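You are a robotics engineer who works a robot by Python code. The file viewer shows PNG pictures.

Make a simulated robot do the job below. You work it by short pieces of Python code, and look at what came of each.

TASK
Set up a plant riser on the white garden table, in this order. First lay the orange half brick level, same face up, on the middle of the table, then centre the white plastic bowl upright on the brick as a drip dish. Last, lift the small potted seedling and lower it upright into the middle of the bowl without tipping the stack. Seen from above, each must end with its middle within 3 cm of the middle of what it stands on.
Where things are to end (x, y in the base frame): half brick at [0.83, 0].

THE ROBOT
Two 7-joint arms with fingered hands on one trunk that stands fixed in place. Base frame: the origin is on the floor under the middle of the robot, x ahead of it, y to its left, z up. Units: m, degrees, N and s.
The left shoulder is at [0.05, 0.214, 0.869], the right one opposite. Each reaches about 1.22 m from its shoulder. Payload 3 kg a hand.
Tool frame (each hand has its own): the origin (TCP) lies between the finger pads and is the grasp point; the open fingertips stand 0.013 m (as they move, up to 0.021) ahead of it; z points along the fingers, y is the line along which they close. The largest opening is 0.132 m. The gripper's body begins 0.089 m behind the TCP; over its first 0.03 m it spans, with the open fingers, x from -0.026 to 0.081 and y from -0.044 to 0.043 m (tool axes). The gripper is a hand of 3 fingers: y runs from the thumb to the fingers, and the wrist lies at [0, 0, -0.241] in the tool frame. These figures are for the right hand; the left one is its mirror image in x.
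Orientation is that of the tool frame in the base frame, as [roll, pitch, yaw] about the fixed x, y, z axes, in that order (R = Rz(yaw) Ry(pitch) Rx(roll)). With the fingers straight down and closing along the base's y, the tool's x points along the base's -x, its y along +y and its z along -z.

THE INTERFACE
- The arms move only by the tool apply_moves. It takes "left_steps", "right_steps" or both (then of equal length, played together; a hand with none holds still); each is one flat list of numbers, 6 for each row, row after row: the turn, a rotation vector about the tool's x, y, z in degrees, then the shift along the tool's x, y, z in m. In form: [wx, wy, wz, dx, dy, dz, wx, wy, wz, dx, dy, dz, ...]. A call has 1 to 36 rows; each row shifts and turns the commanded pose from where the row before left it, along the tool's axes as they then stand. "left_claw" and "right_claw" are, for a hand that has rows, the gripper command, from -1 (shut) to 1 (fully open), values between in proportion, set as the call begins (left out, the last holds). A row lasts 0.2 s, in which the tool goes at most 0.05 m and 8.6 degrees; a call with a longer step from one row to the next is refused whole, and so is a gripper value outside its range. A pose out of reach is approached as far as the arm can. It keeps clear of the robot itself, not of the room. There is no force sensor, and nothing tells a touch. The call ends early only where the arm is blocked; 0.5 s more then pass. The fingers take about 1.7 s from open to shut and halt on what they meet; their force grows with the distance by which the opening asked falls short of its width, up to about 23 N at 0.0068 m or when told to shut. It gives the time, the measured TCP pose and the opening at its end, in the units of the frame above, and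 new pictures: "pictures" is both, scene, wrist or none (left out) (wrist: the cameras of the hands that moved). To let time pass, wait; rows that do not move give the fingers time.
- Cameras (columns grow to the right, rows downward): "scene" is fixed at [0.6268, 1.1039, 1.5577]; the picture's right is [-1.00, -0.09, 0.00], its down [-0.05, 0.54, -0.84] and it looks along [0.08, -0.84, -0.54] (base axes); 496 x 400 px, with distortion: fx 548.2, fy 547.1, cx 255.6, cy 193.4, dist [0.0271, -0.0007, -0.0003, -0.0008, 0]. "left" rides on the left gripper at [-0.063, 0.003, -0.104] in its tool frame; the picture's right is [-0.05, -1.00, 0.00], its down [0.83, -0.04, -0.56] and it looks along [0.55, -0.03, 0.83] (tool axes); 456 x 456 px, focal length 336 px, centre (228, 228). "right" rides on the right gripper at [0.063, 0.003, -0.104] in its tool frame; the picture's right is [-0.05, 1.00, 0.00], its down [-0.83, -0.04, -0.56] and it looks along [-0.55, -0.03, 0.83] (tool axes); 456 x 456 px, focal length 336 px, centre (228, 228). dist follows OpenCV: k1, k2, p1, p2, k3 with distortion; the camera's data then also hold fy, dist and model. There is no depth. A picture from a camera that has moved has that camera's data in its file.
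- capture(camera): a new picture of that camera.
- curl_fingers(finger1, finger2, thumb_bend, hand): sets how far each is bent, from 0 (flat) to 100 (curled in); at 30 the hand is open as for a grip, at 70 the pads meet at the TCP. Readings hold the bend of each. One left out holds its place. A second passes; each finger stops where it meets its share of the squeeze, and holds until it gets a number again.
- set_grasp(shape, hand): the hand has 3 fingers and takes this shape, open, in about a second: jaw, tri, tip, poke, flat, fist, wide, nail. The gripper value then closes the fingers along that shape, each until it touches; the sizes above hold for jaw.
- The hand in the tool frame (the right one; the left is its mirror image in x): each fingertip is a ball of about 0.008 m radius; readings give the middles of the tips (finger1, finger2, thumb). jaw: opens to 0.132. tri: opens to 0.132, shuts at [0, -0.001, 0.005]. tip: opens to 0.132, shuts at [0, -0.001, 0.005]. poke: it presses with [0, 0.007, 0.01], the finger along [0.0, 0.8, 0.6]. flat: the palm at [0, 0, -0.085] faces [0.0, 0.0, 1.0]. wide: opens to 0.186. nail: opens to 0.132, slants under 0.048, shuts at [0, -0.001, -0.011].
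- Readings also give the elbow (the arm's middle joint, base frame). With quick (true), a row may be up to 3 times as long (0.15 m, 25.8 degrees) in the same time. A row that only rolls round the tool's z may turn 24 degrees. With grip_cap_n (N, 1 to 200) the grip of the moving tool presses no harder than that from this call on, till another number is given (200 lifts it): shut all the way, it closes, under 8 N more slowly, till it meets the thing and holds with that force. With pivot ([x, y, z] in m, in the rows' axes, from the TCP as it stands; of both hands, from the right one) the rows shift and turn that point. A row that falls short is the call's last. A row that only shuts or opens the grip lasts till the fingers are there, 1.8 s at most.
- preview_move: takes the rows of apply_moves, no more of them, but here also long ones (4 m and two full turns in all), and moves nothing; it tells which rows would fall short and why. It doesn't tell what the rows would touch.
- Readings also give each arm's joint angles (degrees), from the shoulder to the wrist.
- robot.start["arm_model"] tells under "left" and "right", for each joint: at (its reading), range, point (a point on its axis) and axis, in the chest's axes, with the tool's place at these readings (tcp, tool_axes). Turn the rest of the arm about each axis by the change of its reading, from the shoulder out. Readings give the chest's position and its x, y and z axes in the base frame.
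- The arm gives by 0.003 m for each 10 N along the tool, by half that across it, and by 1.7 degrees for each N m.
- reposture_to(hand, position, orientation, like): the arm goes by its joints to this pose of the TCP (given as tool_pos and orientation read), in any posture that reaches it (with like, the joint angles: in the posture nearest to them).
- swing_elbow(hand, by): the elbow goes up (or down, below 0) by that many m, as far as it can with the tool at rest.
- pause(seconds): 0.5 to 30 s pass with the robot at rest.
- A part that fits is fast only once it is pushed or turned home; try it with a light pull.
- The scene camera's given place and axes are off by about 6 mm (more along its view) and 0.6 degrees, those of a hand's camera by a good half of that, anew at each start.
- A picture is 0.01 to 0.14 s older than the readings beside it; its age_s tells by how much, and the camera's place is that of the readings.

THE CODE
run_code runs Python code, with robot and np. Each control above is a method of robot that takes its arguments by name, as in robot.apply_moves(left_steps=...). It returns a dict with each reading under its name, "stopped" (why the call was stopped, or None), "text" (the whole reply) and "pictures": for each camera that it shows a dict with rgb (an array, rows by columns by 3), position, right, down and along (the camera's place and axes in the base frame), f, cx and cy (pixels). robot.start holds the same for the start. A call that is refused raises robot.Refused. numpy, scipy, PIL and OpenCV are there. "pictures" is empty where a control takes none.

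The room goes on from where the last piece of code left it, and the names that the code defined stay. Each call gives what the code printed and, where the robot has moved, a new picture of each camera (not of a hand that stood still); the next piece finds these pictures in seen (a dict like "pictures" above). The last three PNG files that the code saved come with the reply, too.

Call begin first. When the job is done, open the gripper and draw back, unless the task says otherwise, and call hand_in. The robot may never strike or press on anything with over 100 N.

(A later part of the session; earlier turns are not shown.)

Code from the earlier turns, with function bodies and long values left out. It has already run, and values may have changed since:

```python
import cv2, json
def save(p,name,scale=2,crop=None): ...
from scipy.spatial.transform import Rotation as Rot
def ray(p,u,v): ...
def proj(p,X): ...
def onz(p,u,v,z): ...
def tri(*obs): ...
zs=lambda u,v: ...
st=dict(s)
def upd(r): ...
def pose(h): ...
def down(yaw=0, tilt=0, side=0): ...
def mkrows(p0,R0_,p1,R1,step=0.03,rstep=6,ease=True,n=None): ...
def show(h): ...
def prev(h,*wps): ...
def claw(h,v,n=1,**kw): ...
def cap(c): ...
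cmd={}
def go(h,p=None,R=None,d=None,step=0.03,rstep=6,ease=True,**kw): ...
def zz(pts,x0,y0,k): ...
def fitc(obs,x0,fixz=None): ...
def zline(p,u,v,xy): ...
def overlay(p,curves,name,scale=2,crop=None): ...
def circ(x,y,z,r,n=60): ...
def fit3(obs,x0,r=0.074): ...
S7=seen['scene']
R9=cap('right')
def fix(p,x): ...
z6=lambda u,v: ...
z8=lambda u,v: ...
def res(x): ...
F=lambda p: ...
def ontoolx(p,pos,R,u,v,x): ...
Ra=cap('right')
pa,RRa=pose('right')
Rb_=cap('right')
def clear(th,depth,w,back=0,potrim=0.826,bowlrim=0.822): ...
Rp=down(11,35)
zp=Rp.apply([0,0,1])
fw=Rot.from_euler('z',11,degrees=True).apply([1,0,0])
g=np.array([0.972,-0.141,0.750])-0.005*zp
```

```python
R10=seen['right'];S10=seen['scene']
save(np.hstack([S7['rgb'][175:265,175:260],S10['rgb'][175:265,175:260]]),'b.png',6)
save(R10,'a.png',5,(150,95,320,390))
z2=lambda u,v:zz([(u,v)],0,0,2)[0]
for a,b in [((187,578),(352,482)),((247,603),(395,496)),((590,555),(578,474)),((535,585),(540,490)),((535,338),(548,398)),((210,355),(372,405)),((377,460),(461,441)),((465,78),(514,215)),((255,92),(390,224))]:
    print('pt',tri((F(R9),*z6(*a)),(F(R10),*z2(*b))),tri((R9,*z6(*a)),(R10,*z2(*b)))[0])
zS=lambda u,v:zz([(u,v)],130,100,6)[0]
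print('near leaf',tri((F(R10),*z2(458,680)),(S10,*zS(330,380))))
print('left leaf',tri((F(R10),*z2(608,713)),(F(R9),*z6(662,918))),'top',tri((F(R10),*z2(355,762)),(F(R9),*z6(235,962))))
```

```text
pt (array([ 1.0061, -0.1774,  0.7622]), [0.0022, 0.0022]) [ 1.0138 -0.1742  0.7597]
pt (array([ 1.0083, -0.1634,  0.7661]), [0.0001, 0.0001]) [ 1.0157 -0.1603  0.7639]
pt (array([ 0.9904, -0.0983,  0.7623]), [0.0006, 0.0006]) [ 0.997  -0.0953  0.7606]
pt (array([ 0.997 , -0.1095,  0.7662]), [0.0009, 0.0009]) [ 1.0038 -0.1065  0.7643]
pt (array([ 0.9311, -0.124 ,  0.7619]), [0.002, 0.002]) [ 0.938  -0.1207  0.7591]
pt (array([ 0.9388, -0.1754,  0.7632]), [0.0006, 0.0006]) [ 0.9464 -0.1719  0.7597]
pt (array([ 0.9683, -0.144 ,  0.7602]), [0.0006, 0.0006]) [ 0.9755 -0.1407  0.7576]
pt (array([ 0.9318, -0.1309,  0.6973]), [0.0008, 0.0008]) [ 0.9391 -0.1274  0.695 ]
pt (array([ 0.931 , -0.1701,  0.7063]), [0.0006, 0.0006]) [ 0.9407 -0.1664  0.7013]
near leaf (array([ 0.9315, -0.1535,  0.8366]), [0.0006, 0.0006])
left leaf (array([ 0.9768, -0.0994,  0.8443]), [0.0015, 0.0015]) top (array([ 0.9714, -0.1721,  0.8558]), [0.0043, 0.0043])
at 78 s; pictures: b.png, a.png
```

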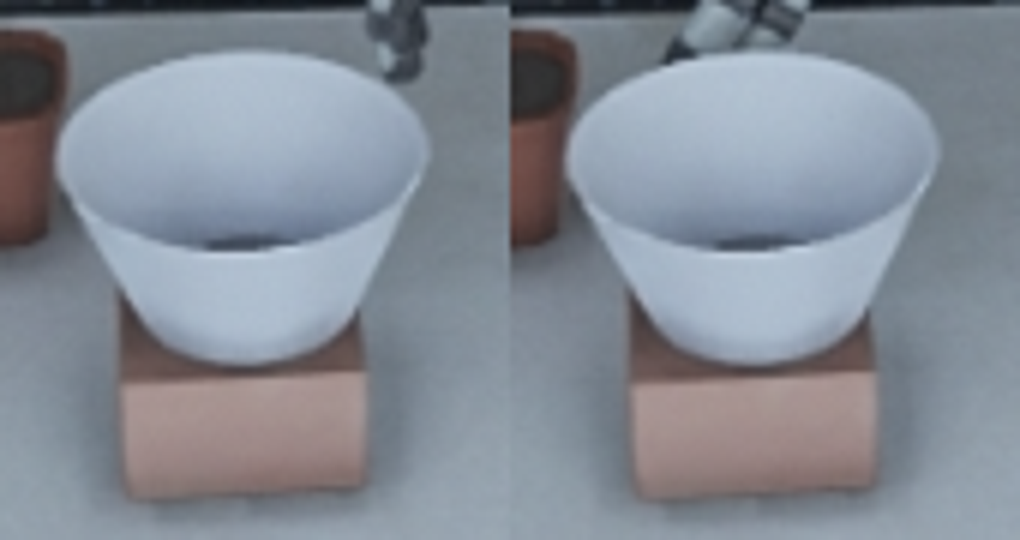

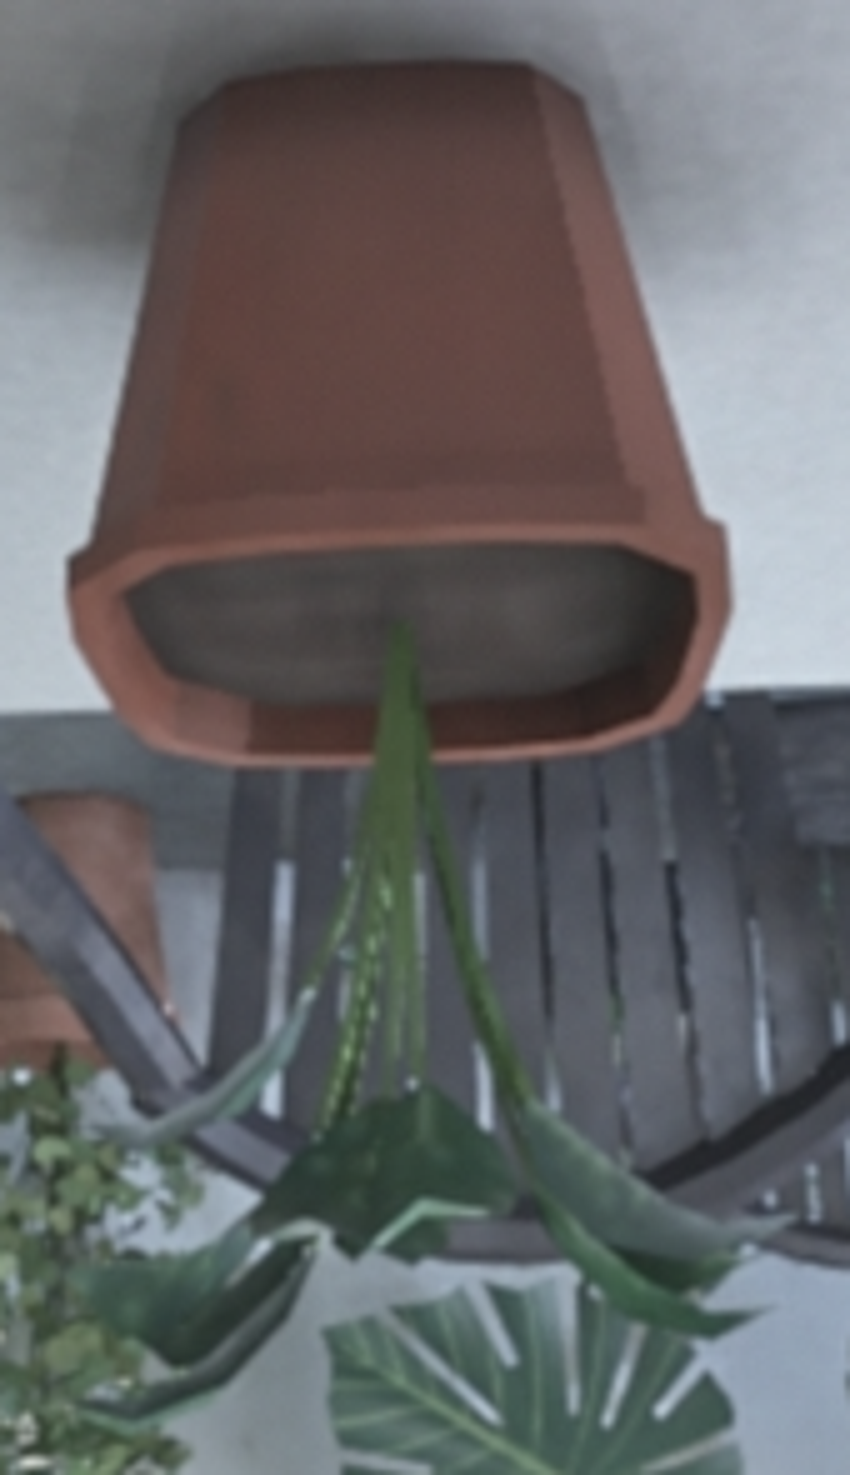

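```python
Rp=down(10,35);zp=Rp.apply([0,0,1]);fw=Rot.from_euler('z',10,degrees=True).apply([1,0,0]);lf=np.array([-fw[1],fw[0],0])
pc=np.array([0.971,-0.1415,0.750])
g=pc-0.011*fw-0.005*zp
go('right',g-0.035*fw,Rp,step=0.015,right_claw=0.6)
save(cap('right'),'a.png',2)
go('right',g-0.008*fw,Rp,step=0.008)
save(cap('right'),'b.png',2);save(cap('scene'),'c.png',8,(140,120,260,230))
```

```text
t 79.9 right [0.9232, -0.1476, 0.7533] [-179.8, 34.8, -169.9] w 0.1041 bend [38.0, 38.0, 39.0] q [8.6, 22.7, -9.1, 13.6, 16.8, 7.4, -103.2] elbow [0.5631, -0.1912, 1.1359] stopped None
   err [ 0.0003  0.0024 -0.0008] [-0.1964  0.1683 -0.0144]
t 81.5 right [0.9495, -0.1453, 0.7551] [-179.9, 34.8, -169.9] w 0.1041 bend [38.0, 38.0, 39.0] q [8.0, 24.4, -8.3, 10.8, 10.4, 9.5, -98.2] elbow [0.5768, -0.194, 1.1139] stopped None
   err [ 0.    -0.     0.001] [-0.1157  0.1826  0.0428]
at 81 s; pictures: scene, right, a.png, b.png, c.png
```

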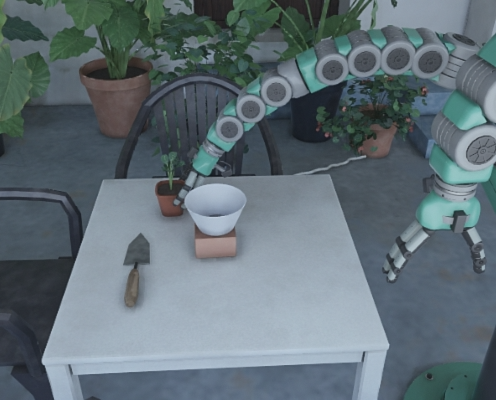

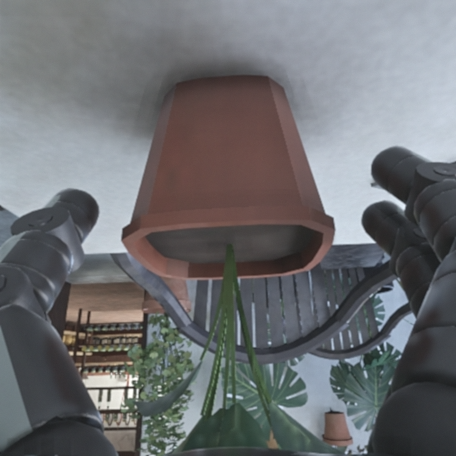

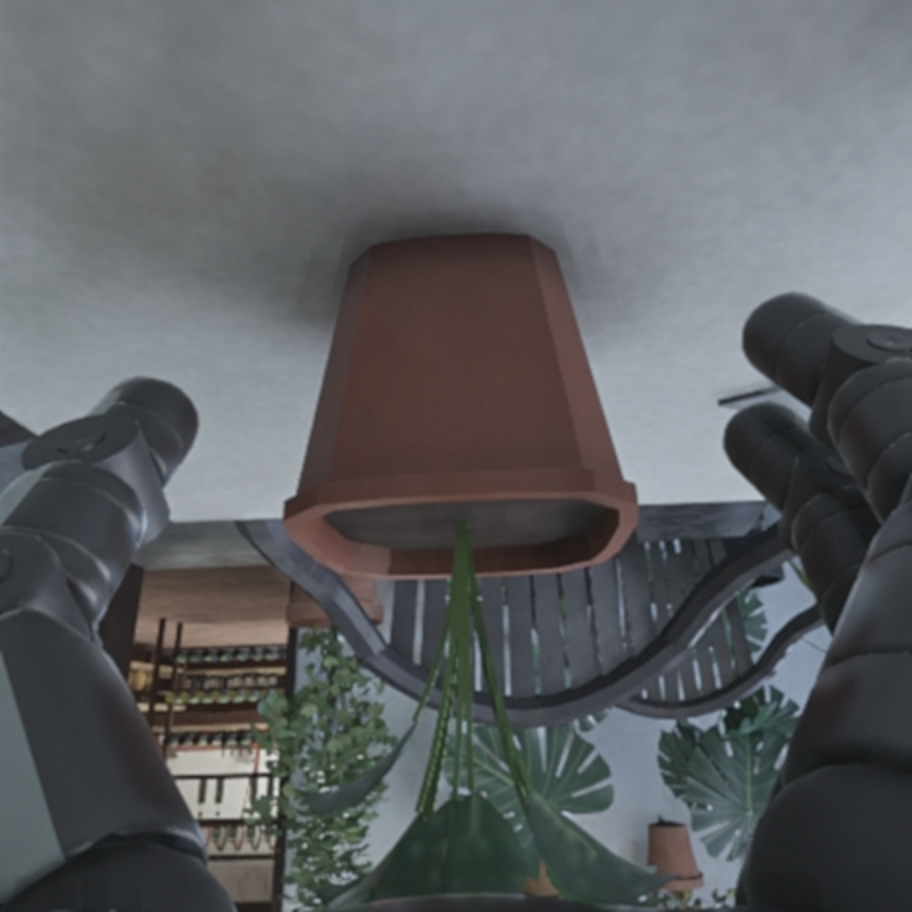

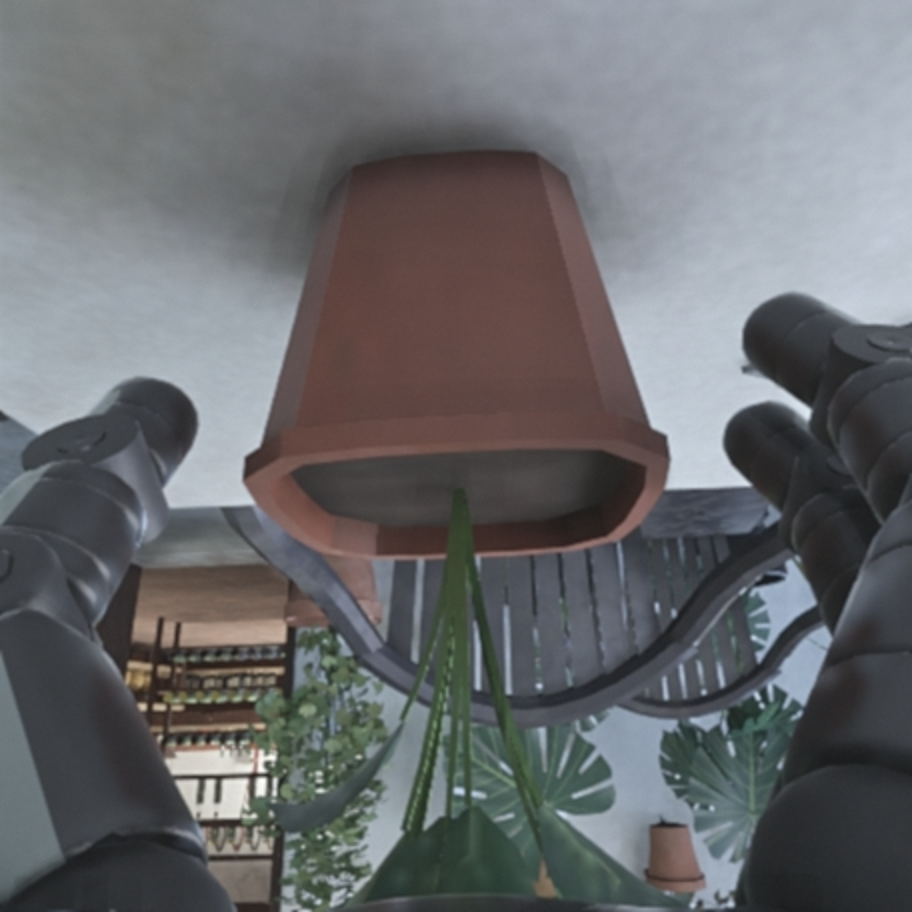

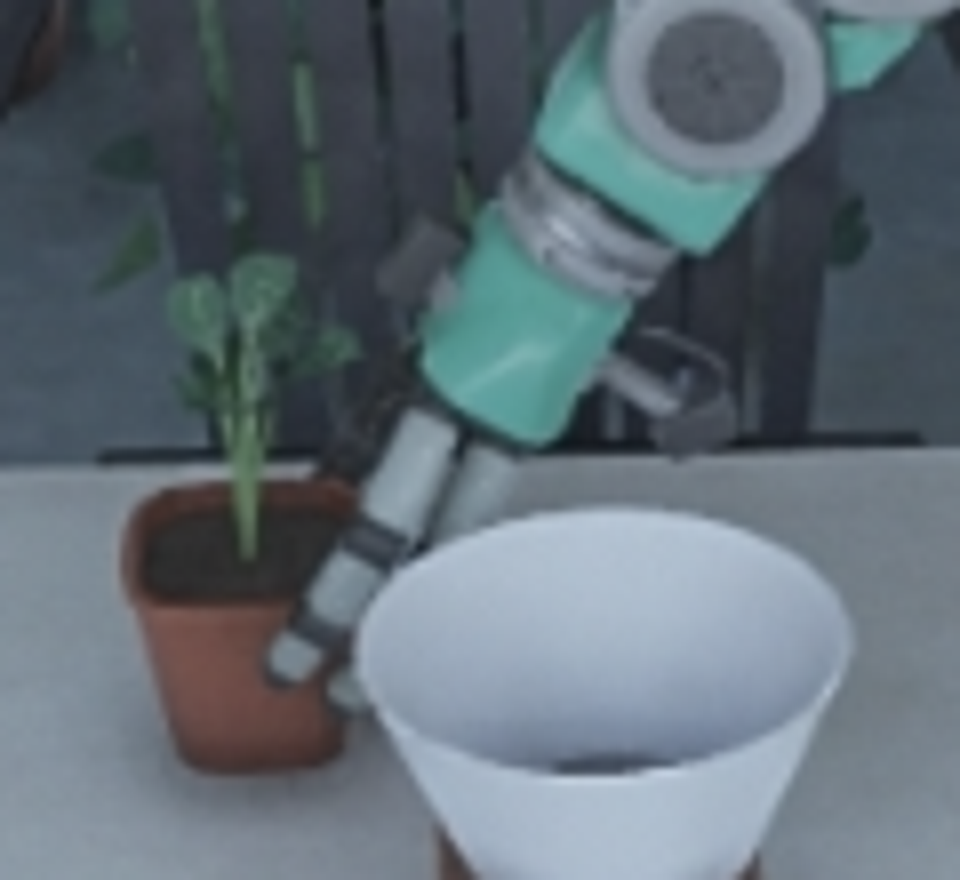

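```python
go('right',g+0.005*fw+[0,0,0.0005],Rp,step=0.005)
save(cap('scene'),'a.png',8,(140,120,260,230))
claw('right',0.33,3)
claw('right',-1,5,grip_cap_n=16)
Rg=cap('right');save(Rg,'b.png',2);pg=pose('right')
go('right',d=[0,0,0.02],step=0.006)
save(cap('scene'),'c.png',8,(140,120,260,230))
print(st['right_fingertips'])
```

```text
t 82.7 right [0.961, -0.1418, 0.7537] [-179.9, 34.9, -169.9] w 0.1041 bend [38.0, 38.0, 39.0] q [7.4, 25.3, -7.8, 9.3, 8.2, 10.5, -96.7] elbow [0.5826, -0.1945, 1.1045] stopped None
   err [-0.0013  0.0012 -0.0009] [-0.0982  0.0842  0.0427]
t 84.0 right [0.9608, -0.1418, 0.7536] [-179.9, 34.9, -169.9] w 0.0873 bend [44.0, 44.0, 43.0] q [7.4, 25.3, -7.8, 9.3, 8.2, 10.5, -96.7] elbow [0.5826, -0.1945, 1.1045] stopped None
[[0.0126, 0.0512, 0.0044], [-0.012, 0.0512, 0.0048], [0.0002, -0.0523, 0.0052]]
t 85.7 right [0.9609, -0.1419, 0.7535] [-180.0, 34.9, -169.9] w 0.0731 bend [50.0, 47.0, 47.0] q [7.5, 25.3, -7.8, 9.3, 8.2, 10.6, -96.8] elbow [0.5826, -0.1945, 1.1045] stopped None
[[0.0117, 0.0426, 0.0047], [-0.0113, 0.0449, 0.0049], [0.0005, -0.047, 0.0041]]
t 87.1 right [0.9625, -0.14, 0.774] [-179.9, 34.9, -169.9] w 0.0731 bend [50.0, 47.0, 47.0] q [7.6, 24.7, -7.9, 9.3, 8.6, 11.1, -96.7] elbow [0.5769, -0.1942, 1.1185] stopped None
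   err [ 0.0002  0.003  -0.0006] [-0.0982  0.0842  0.0427]
[[0.0113, 0.0414, 0.005], [-0.0113, 0.0449, 0.0049], [0.0005, -0.047, 0.0041]]
at 87 s; pictures: scene, right, a.png, b.png, c.png
```

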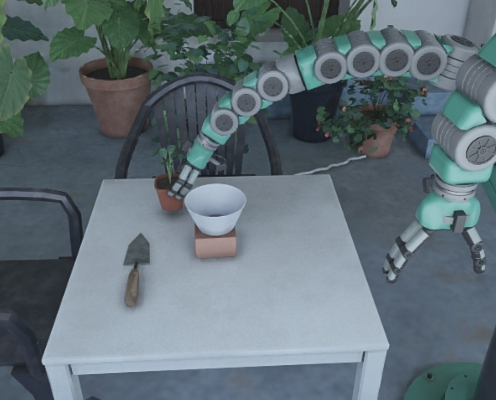

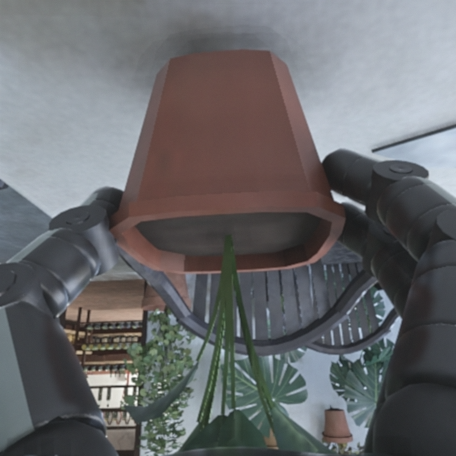

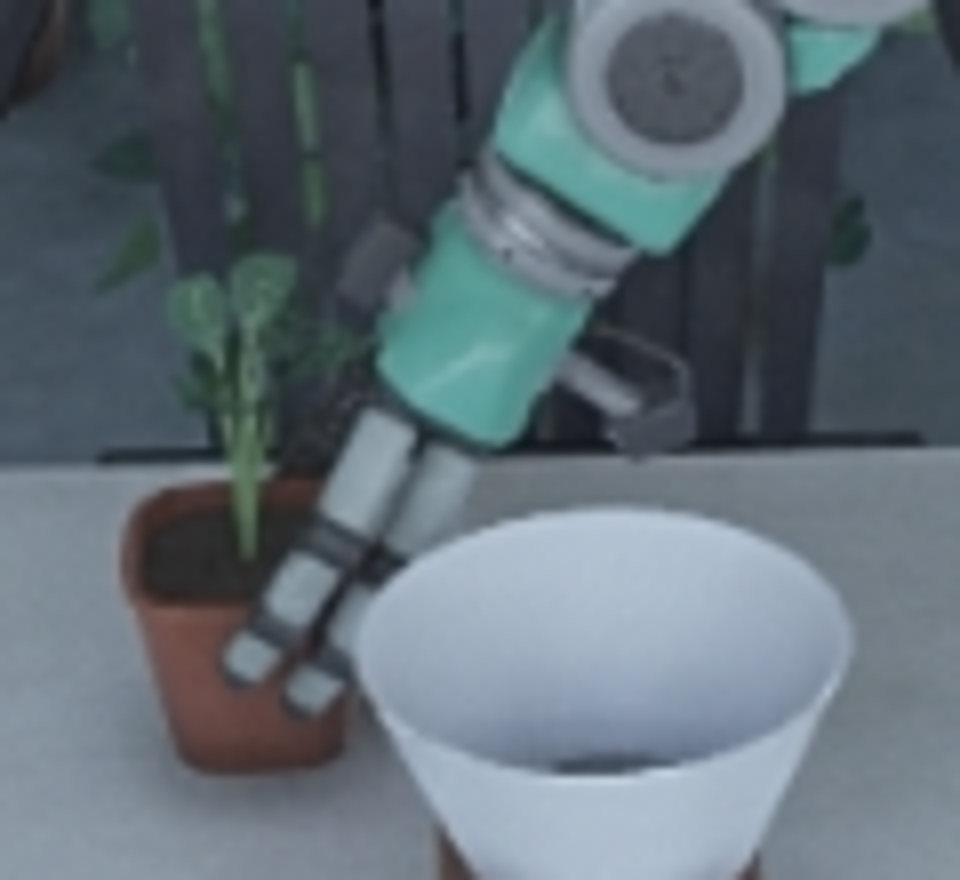

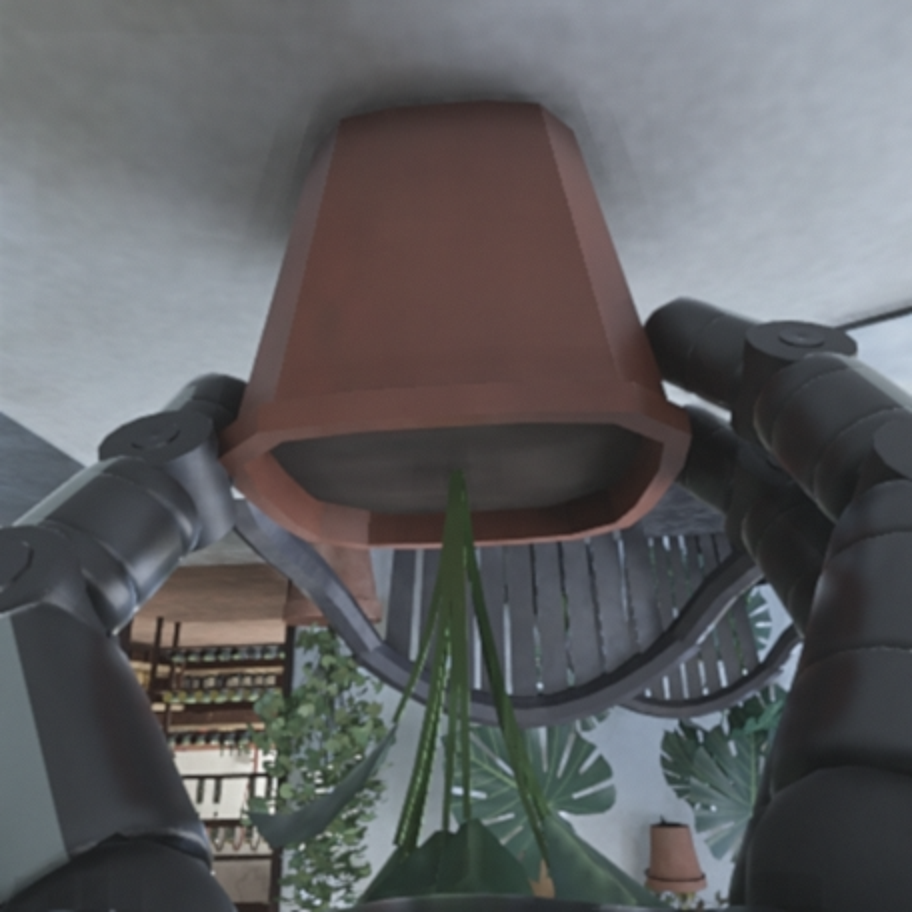

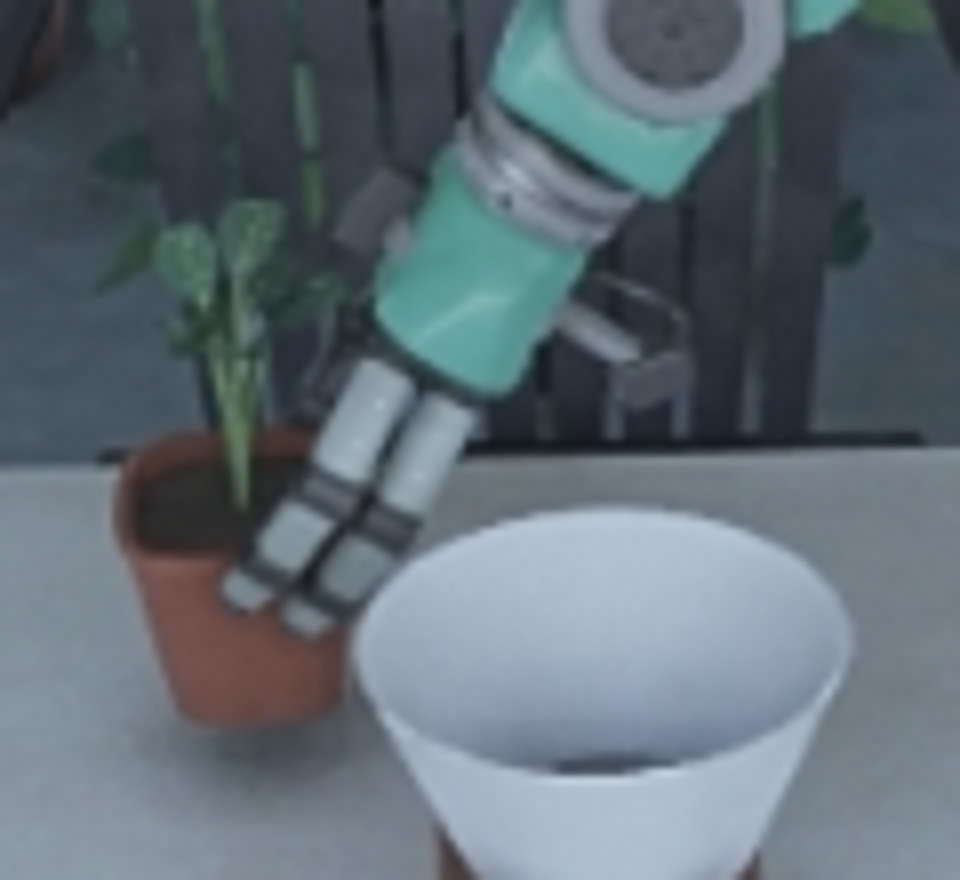

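```python
p0=cmd['right'][0]
prev('right',([p0[0],p0[1],0.925],Rp),([0.820,-0.004,0.925],Rp),([0.820,-0.004,0.815],Rp))
go('right',[p0[0],p0[1],0.925],Rp,step=0.02)
go('right',[0.820,-0.004,0.925],Rp,step=0.02)
save(cap('right'),'b.png',2)
save(cap('scene'),'c.png',6,(160,90,300,270))
print(st['right_fingertips'])
```

```text
every row is in reach
right fingertips at the last pose, as now bent (base frame): [[0.806, 0.033, 0.805], [0.824, 0.041, 0.819], [0.83, -0.052, 0.812]]
t 89.8 right [0.9615, -0.1425, 0.9229] [-180.0, 34.8, -169.9] w 0.0731 bend [50.0, 47.0, 47.0] q [7.8, 21.9, -7.6, 7.0, 9.3, 17.0, -95.7] elbow [0.559, -0.1927, 1.207] stopped None
   err [-0.0008  0.0005 -0.0021] [-0.0349  0.1969  0.1   ]
t 93.3 right [0.8189, -0.0033, 0.9248] [-180.0, 34.9, -169.9] w 0.0733 bend [50.0, 47.0, 47.0] q [-3.3, 14.0, -12.2, 18.4, 19.0, 9.4, -88.4] elbow [0.4495, -0.0692, 1.2843] stopped None
   err [-0.0011  0.0007 -0.0002] [-0.0175  0.0985  0.1   ]
[[0.0113, 0.0414, 0.005], [-0.0113, 0.0449, 0.0049], [0.0005, -0.047, 0.0041]]
at 93 s; pictures: scene, right, b.png, c.png
```

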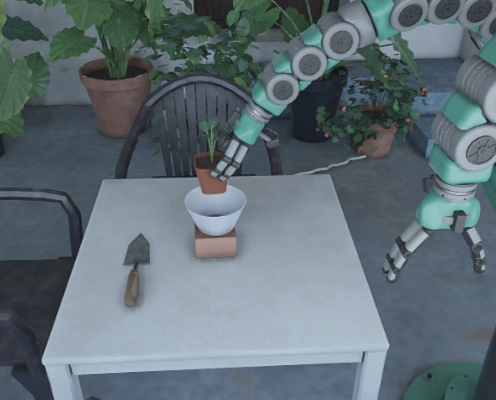

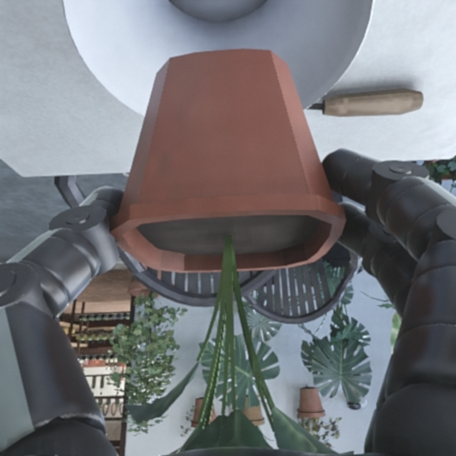

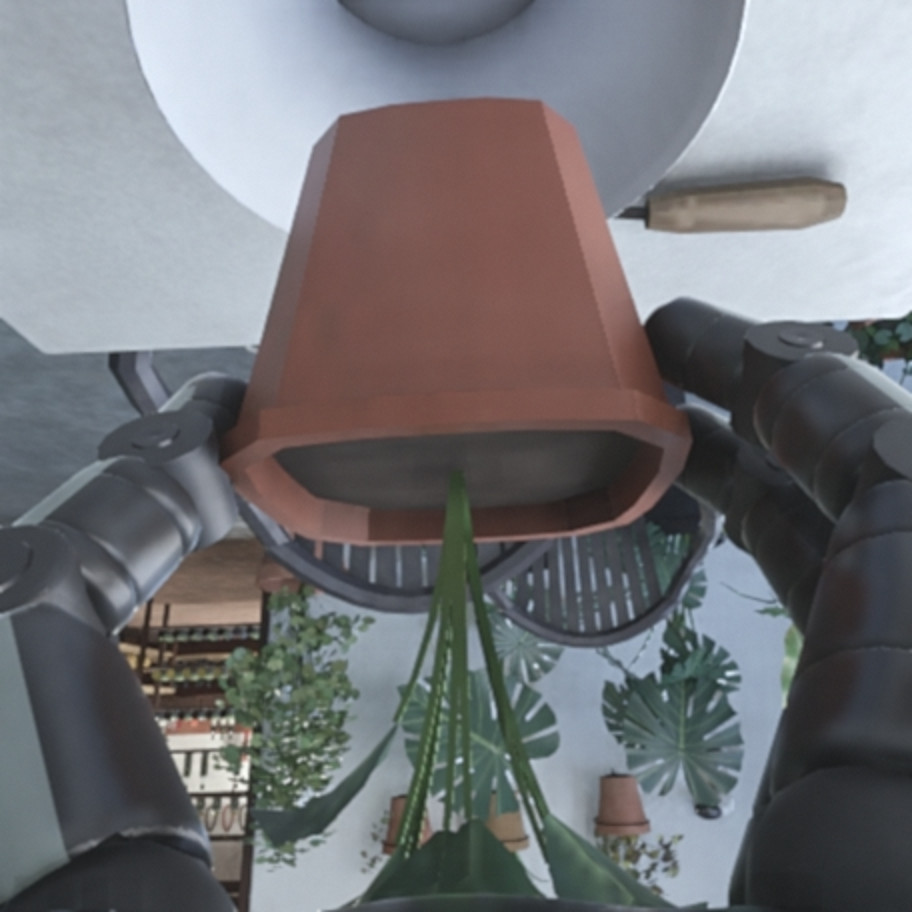

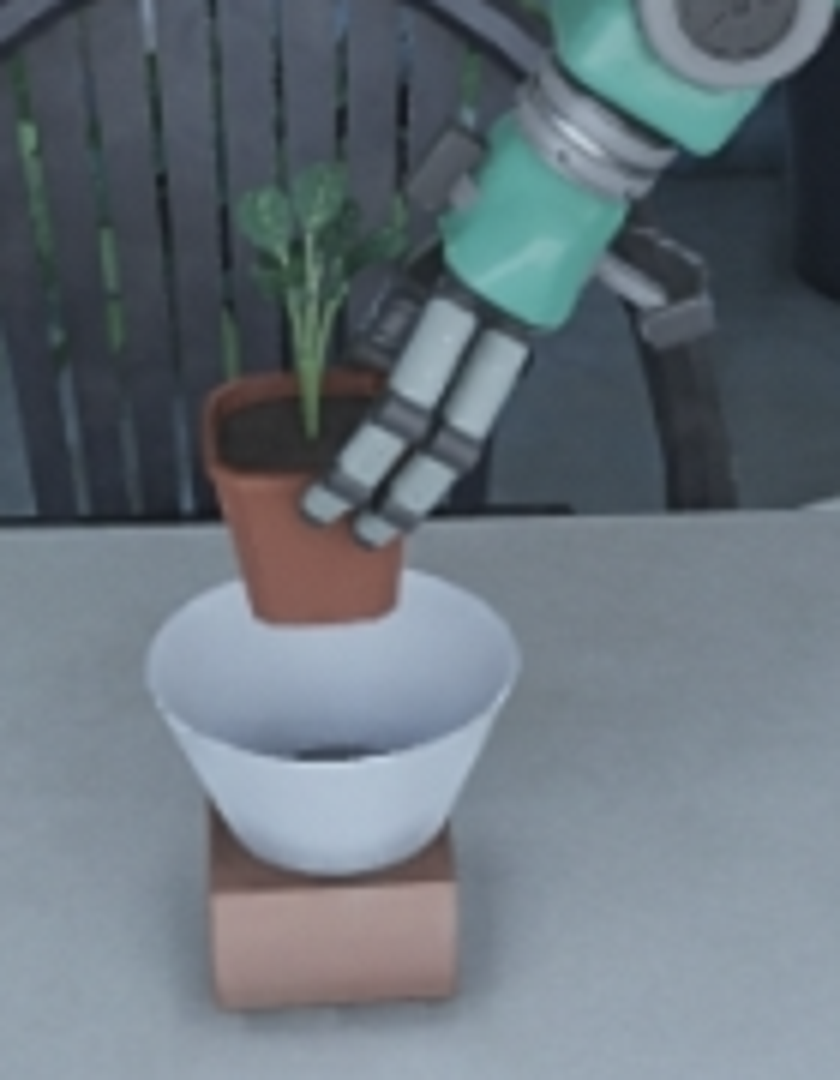

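```python
Rp2=down(10,36)
go('right',[0.8195,-0.0045,0.832],Rp2,step=0.012)
save(cap('right'),'b.png',2)
save(cap('scene'),'c.png',8,(160,130,290,270))
```

```text
t 96.0 right [0.8195, -0.003, 0.8317] [-179.8, 35.8, -170.0] w 0.0733 bend [50.0, 47.0, 47.0] q [-5.4, 16.3, -11.5, 20.2, 18.7, 4.7, -89.0] elbow [0.4711, -0.0625, 1.2287] stopped None
   err [ 0.      0.0015 -0.0003] [-0.1943  0.1688 -0.1173]
at 96 s; pictures: scene, right, b.png, c.png
```

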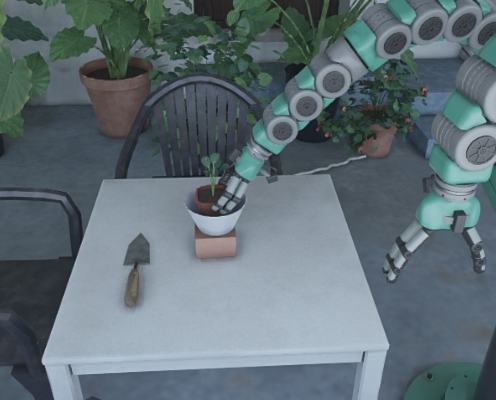

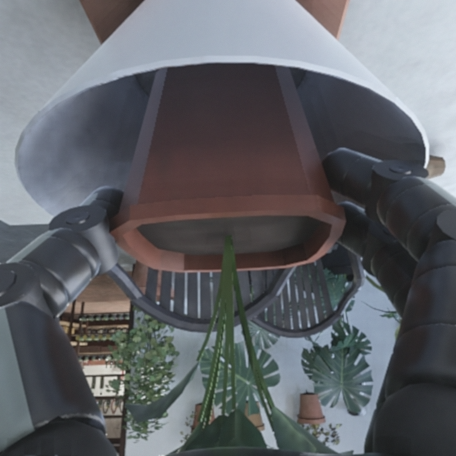

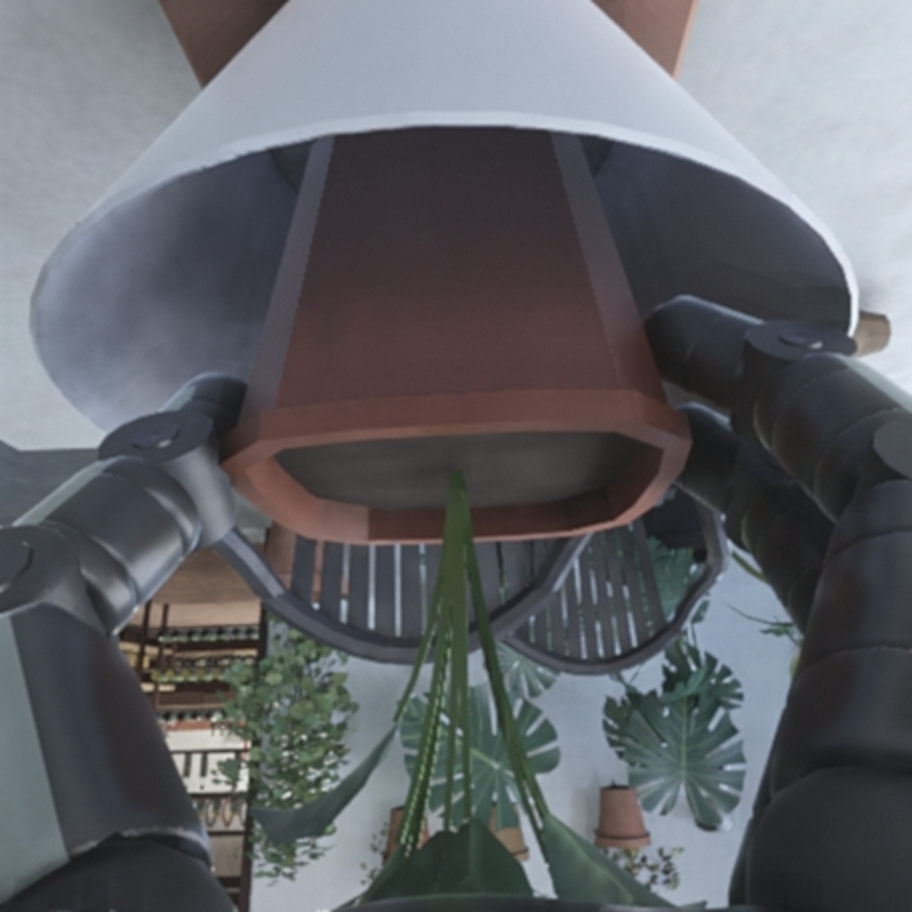

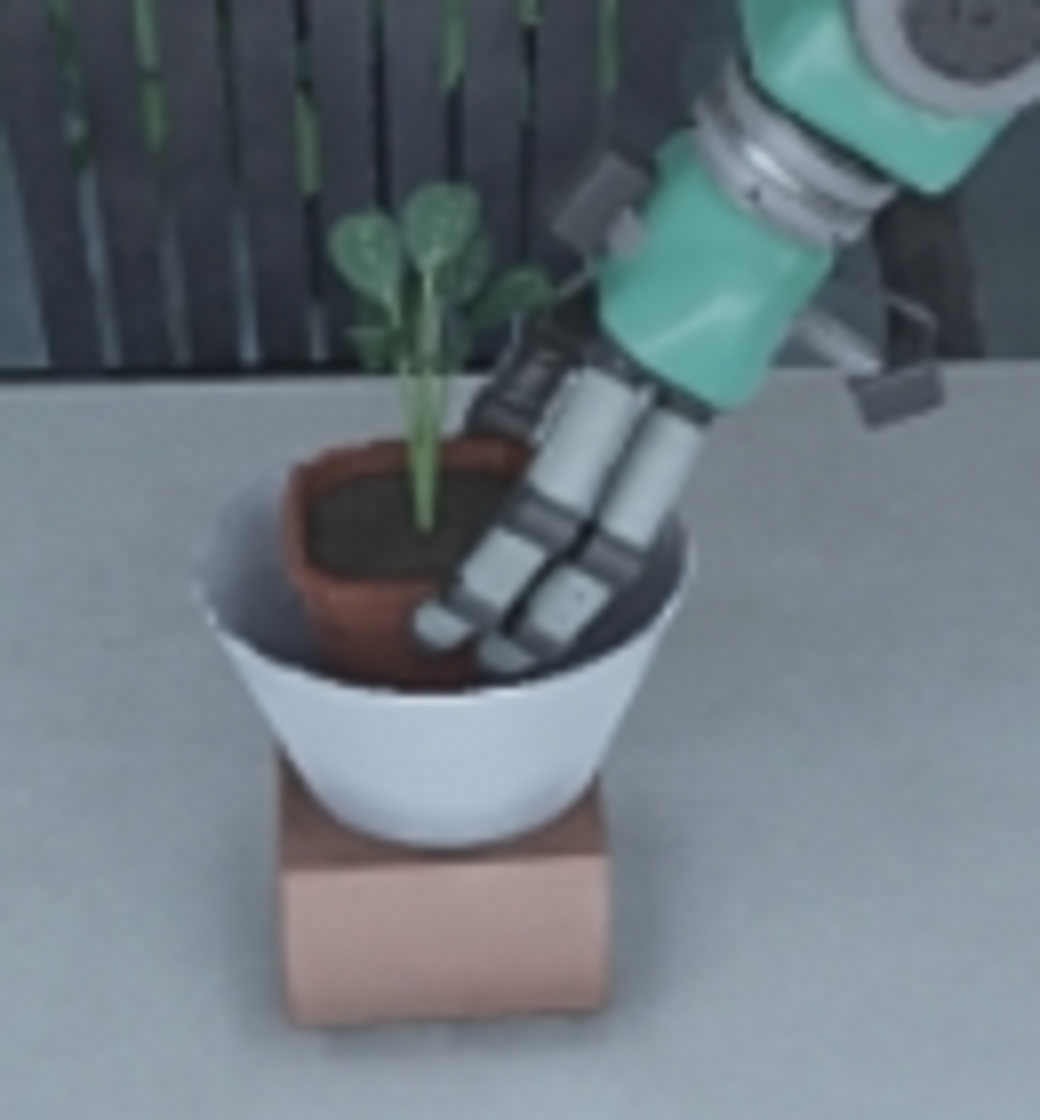

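```python
ims=[];ims2=[]
for z in (0.824,0.820,0.8175):
    go('right',[0.820,-0.007,z],Rp2,step=0.003)
    ims.append(cap('right')['rgb'][60:330]);ims2.append(cap('scene')['rgb'][145:265,175:260])
save(np.vstack(ims),'a.png',1.7);save(np.hstack(ims2),'b.png',5)
```

```text
t 97.3 right [0.819, -0.0053, 0.8246] [-179.8, 35.8, -170.0] w 0.0733 bend [50.0, 47.0, 47.0] q [-5.7, 16.4, -11.1, 20.4, 18.5, 4.3, -89.5] elbow [0.4728, -0.0676, 1.2274] stopped None
   err [-0.001   0.0017  0.0006] [-0.1943  0.1688 -0.1173]
t 98.3 right [0.8201, -0.0054, 0.8193] [-179.8, 35.8, -170.0] w 0.0733 bend [50.0, 47.0, 47.0] q [-5.6, 16.6, -11.1, 20.3, 18.4, 4.2, -89.5] elbow [0.478, -0.063, 1.2217] stopped None
   err [ 0.0001  0.0016 -0.0007] [-0.1943  0.1688 -0.1173]
t 98.9 right [0.8202, -0.0061, 0.817] [-179.8, 35.8, -170.0] w 0.0733 bend [50.0, 47.0, 47.0] q [-5.8, 16.6, -11.0, 20.4, 18.4, 4.0, -89.6] elbow [0.4752, -0.0629, 1.2223] stopped None
   err [ 0.0002  0.0009 -0.0005] [-0.1943  0.1688 -0.1173]
at 99 s; pictures: scene, right, a.png, b.png
```

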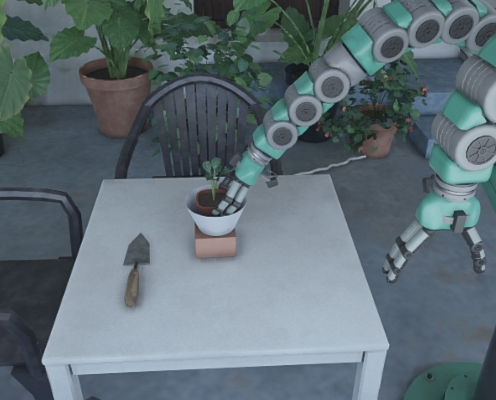

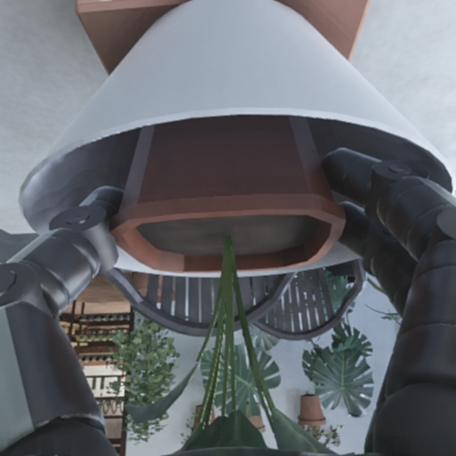

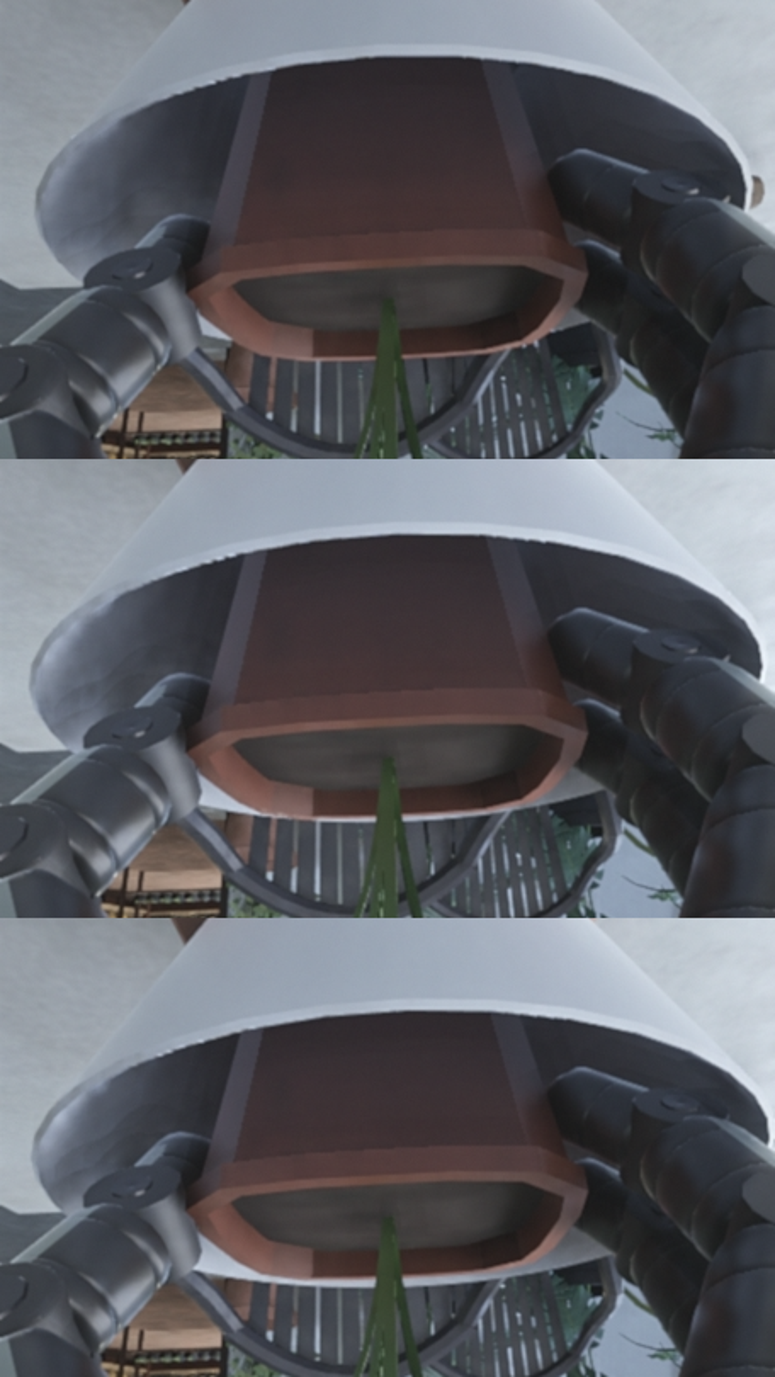

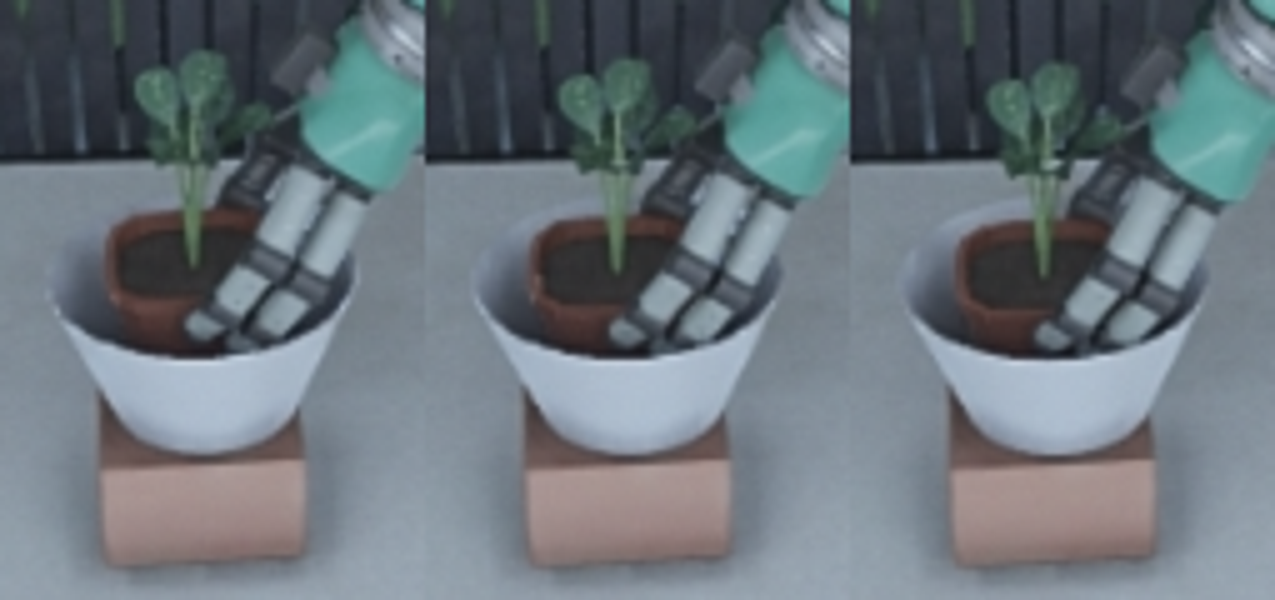

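```python
go('right',[0.820,-0.007,0.816],Rp2,step=0.003)
upd(robot.pause(seconds=0.5))
ims.append(cap('right')['rgb'][60:330])
def prof(im,u0,u1): return cv2.cvtColor(im,cv2.COLOR_RGB2GRAY)[:,u0:u1].astype(float).mean(1)
for im in ims:
    g_=np.gradient(cv2.GaussianBlur(prof(im,250,270)[:,None],(1,5),1)[:,0]);out=[]
    for a,b in ((35,75),(145,165)):
        i=a+np.argmin(g_[a:b]);out.append(round(60+i+0.5*(g_[i-1]-g_[i+1])/(g_[i-1]-2*g_[i]+g_[i+1]),2))
    print('bowl rim, pot rim rows',out)
save(np.vstack(ims[2:]),'a.png',2)
```

```text
t 99.4 right [0.8195, -0.0063, 0.8163] [-179.9, 35.9, -170.1] w 0.0733 bend [50.0, 47.0, 47.0] q [-5.9, 16.7, -10.9, 20.4, 18.4, 4.0, -89.6] elbow [0.478, -0.0651, 1.2196] stopped None
   err [-0.0005  0.0007  0.0003] [-0.097   0.0845 -0.1587]
bowl rim, pot rim rows [np.float64(96.26), np.float64(215.37)]
bowl rim, pot rim rows [np.float64(104.0), np.float64(215.41)]
bowl rim, pot rim rows [np.float64(114.1), np.float64(214.29)]
bowl rim, pot rim rows [np.float64(116.52), np.float64(213.73)]
at 100 s; pictures: scene, a.png
```

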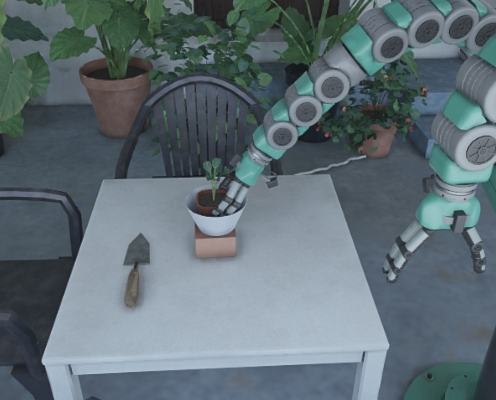

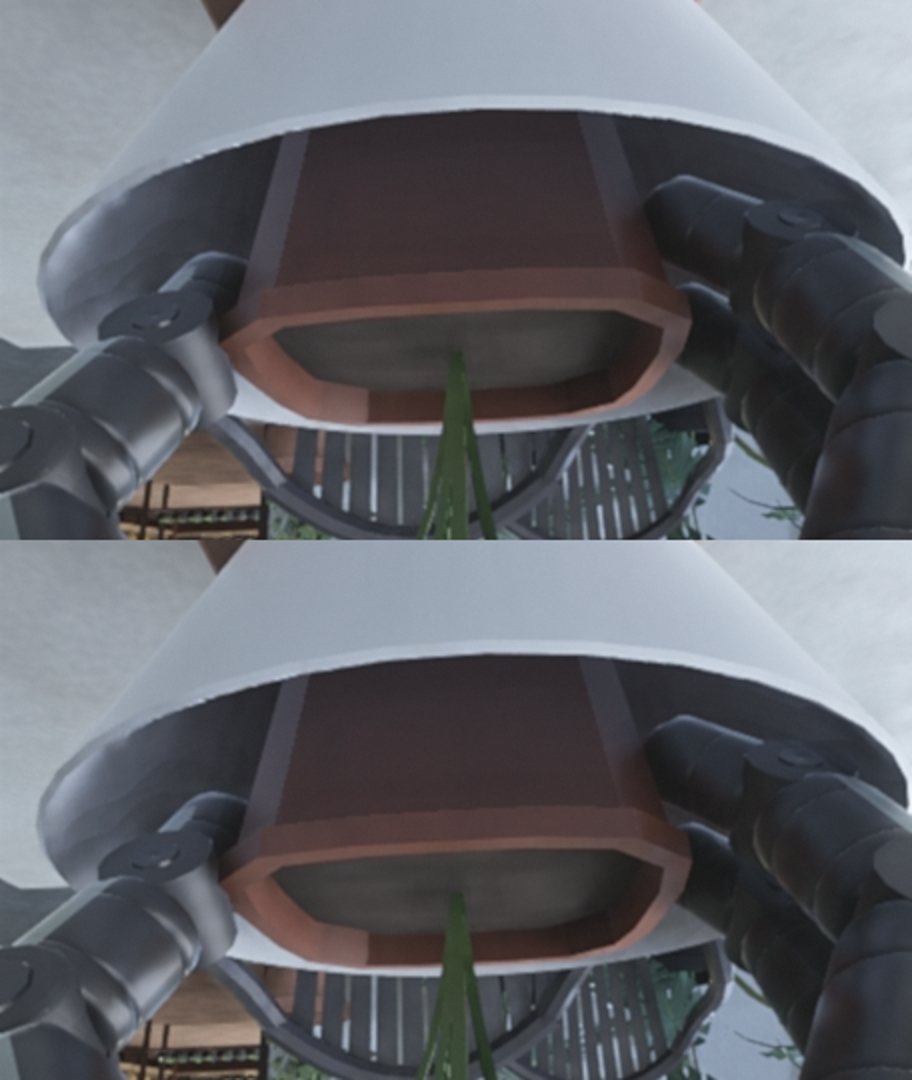

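```python
claw('right',0.22,3)
claw('right',0.32,3)
save(cap('right'),'a.png',2)
save(cap('scene'),'c.png',8,(160,130,290,270))
```

```text
t 101.2 right [0.8211, -0.0053, 0.8163] [-179.9, 35.8, -170.0] w 0.079 bend [48.0, 45.0, 46.0] q [-5.9, 16.7, -10.9, 20.4, 18.4, 4.0, -89.6] elbow [0.4764, -0.0688, 1.2192] stopped None
[[0.0126, 0.0442, 0.0055], [-0.0118, 0.0497, 0.0042], [-0.001, -0.0504, 0.0038]]
t 102.9 right [0.8187, -0.0052, 0.8175] [-179.5, 35.7, -169.6] w 0.0863 bend [44.0, 44.0, 44.0] q [-5.5, 16.7, -11.4, 20.4, 18.4, 4.1, -89.2] elbow [0.4773, -0.0635, 1.2211] stopped None
[[0.0123, 0.0512, 0.0057], [-0.0125, 0.0512, 0.0051], [-0.0003, -0.0514, 0.0035]]
at 103 s; pictures: scene, right, a.png, c.png
```

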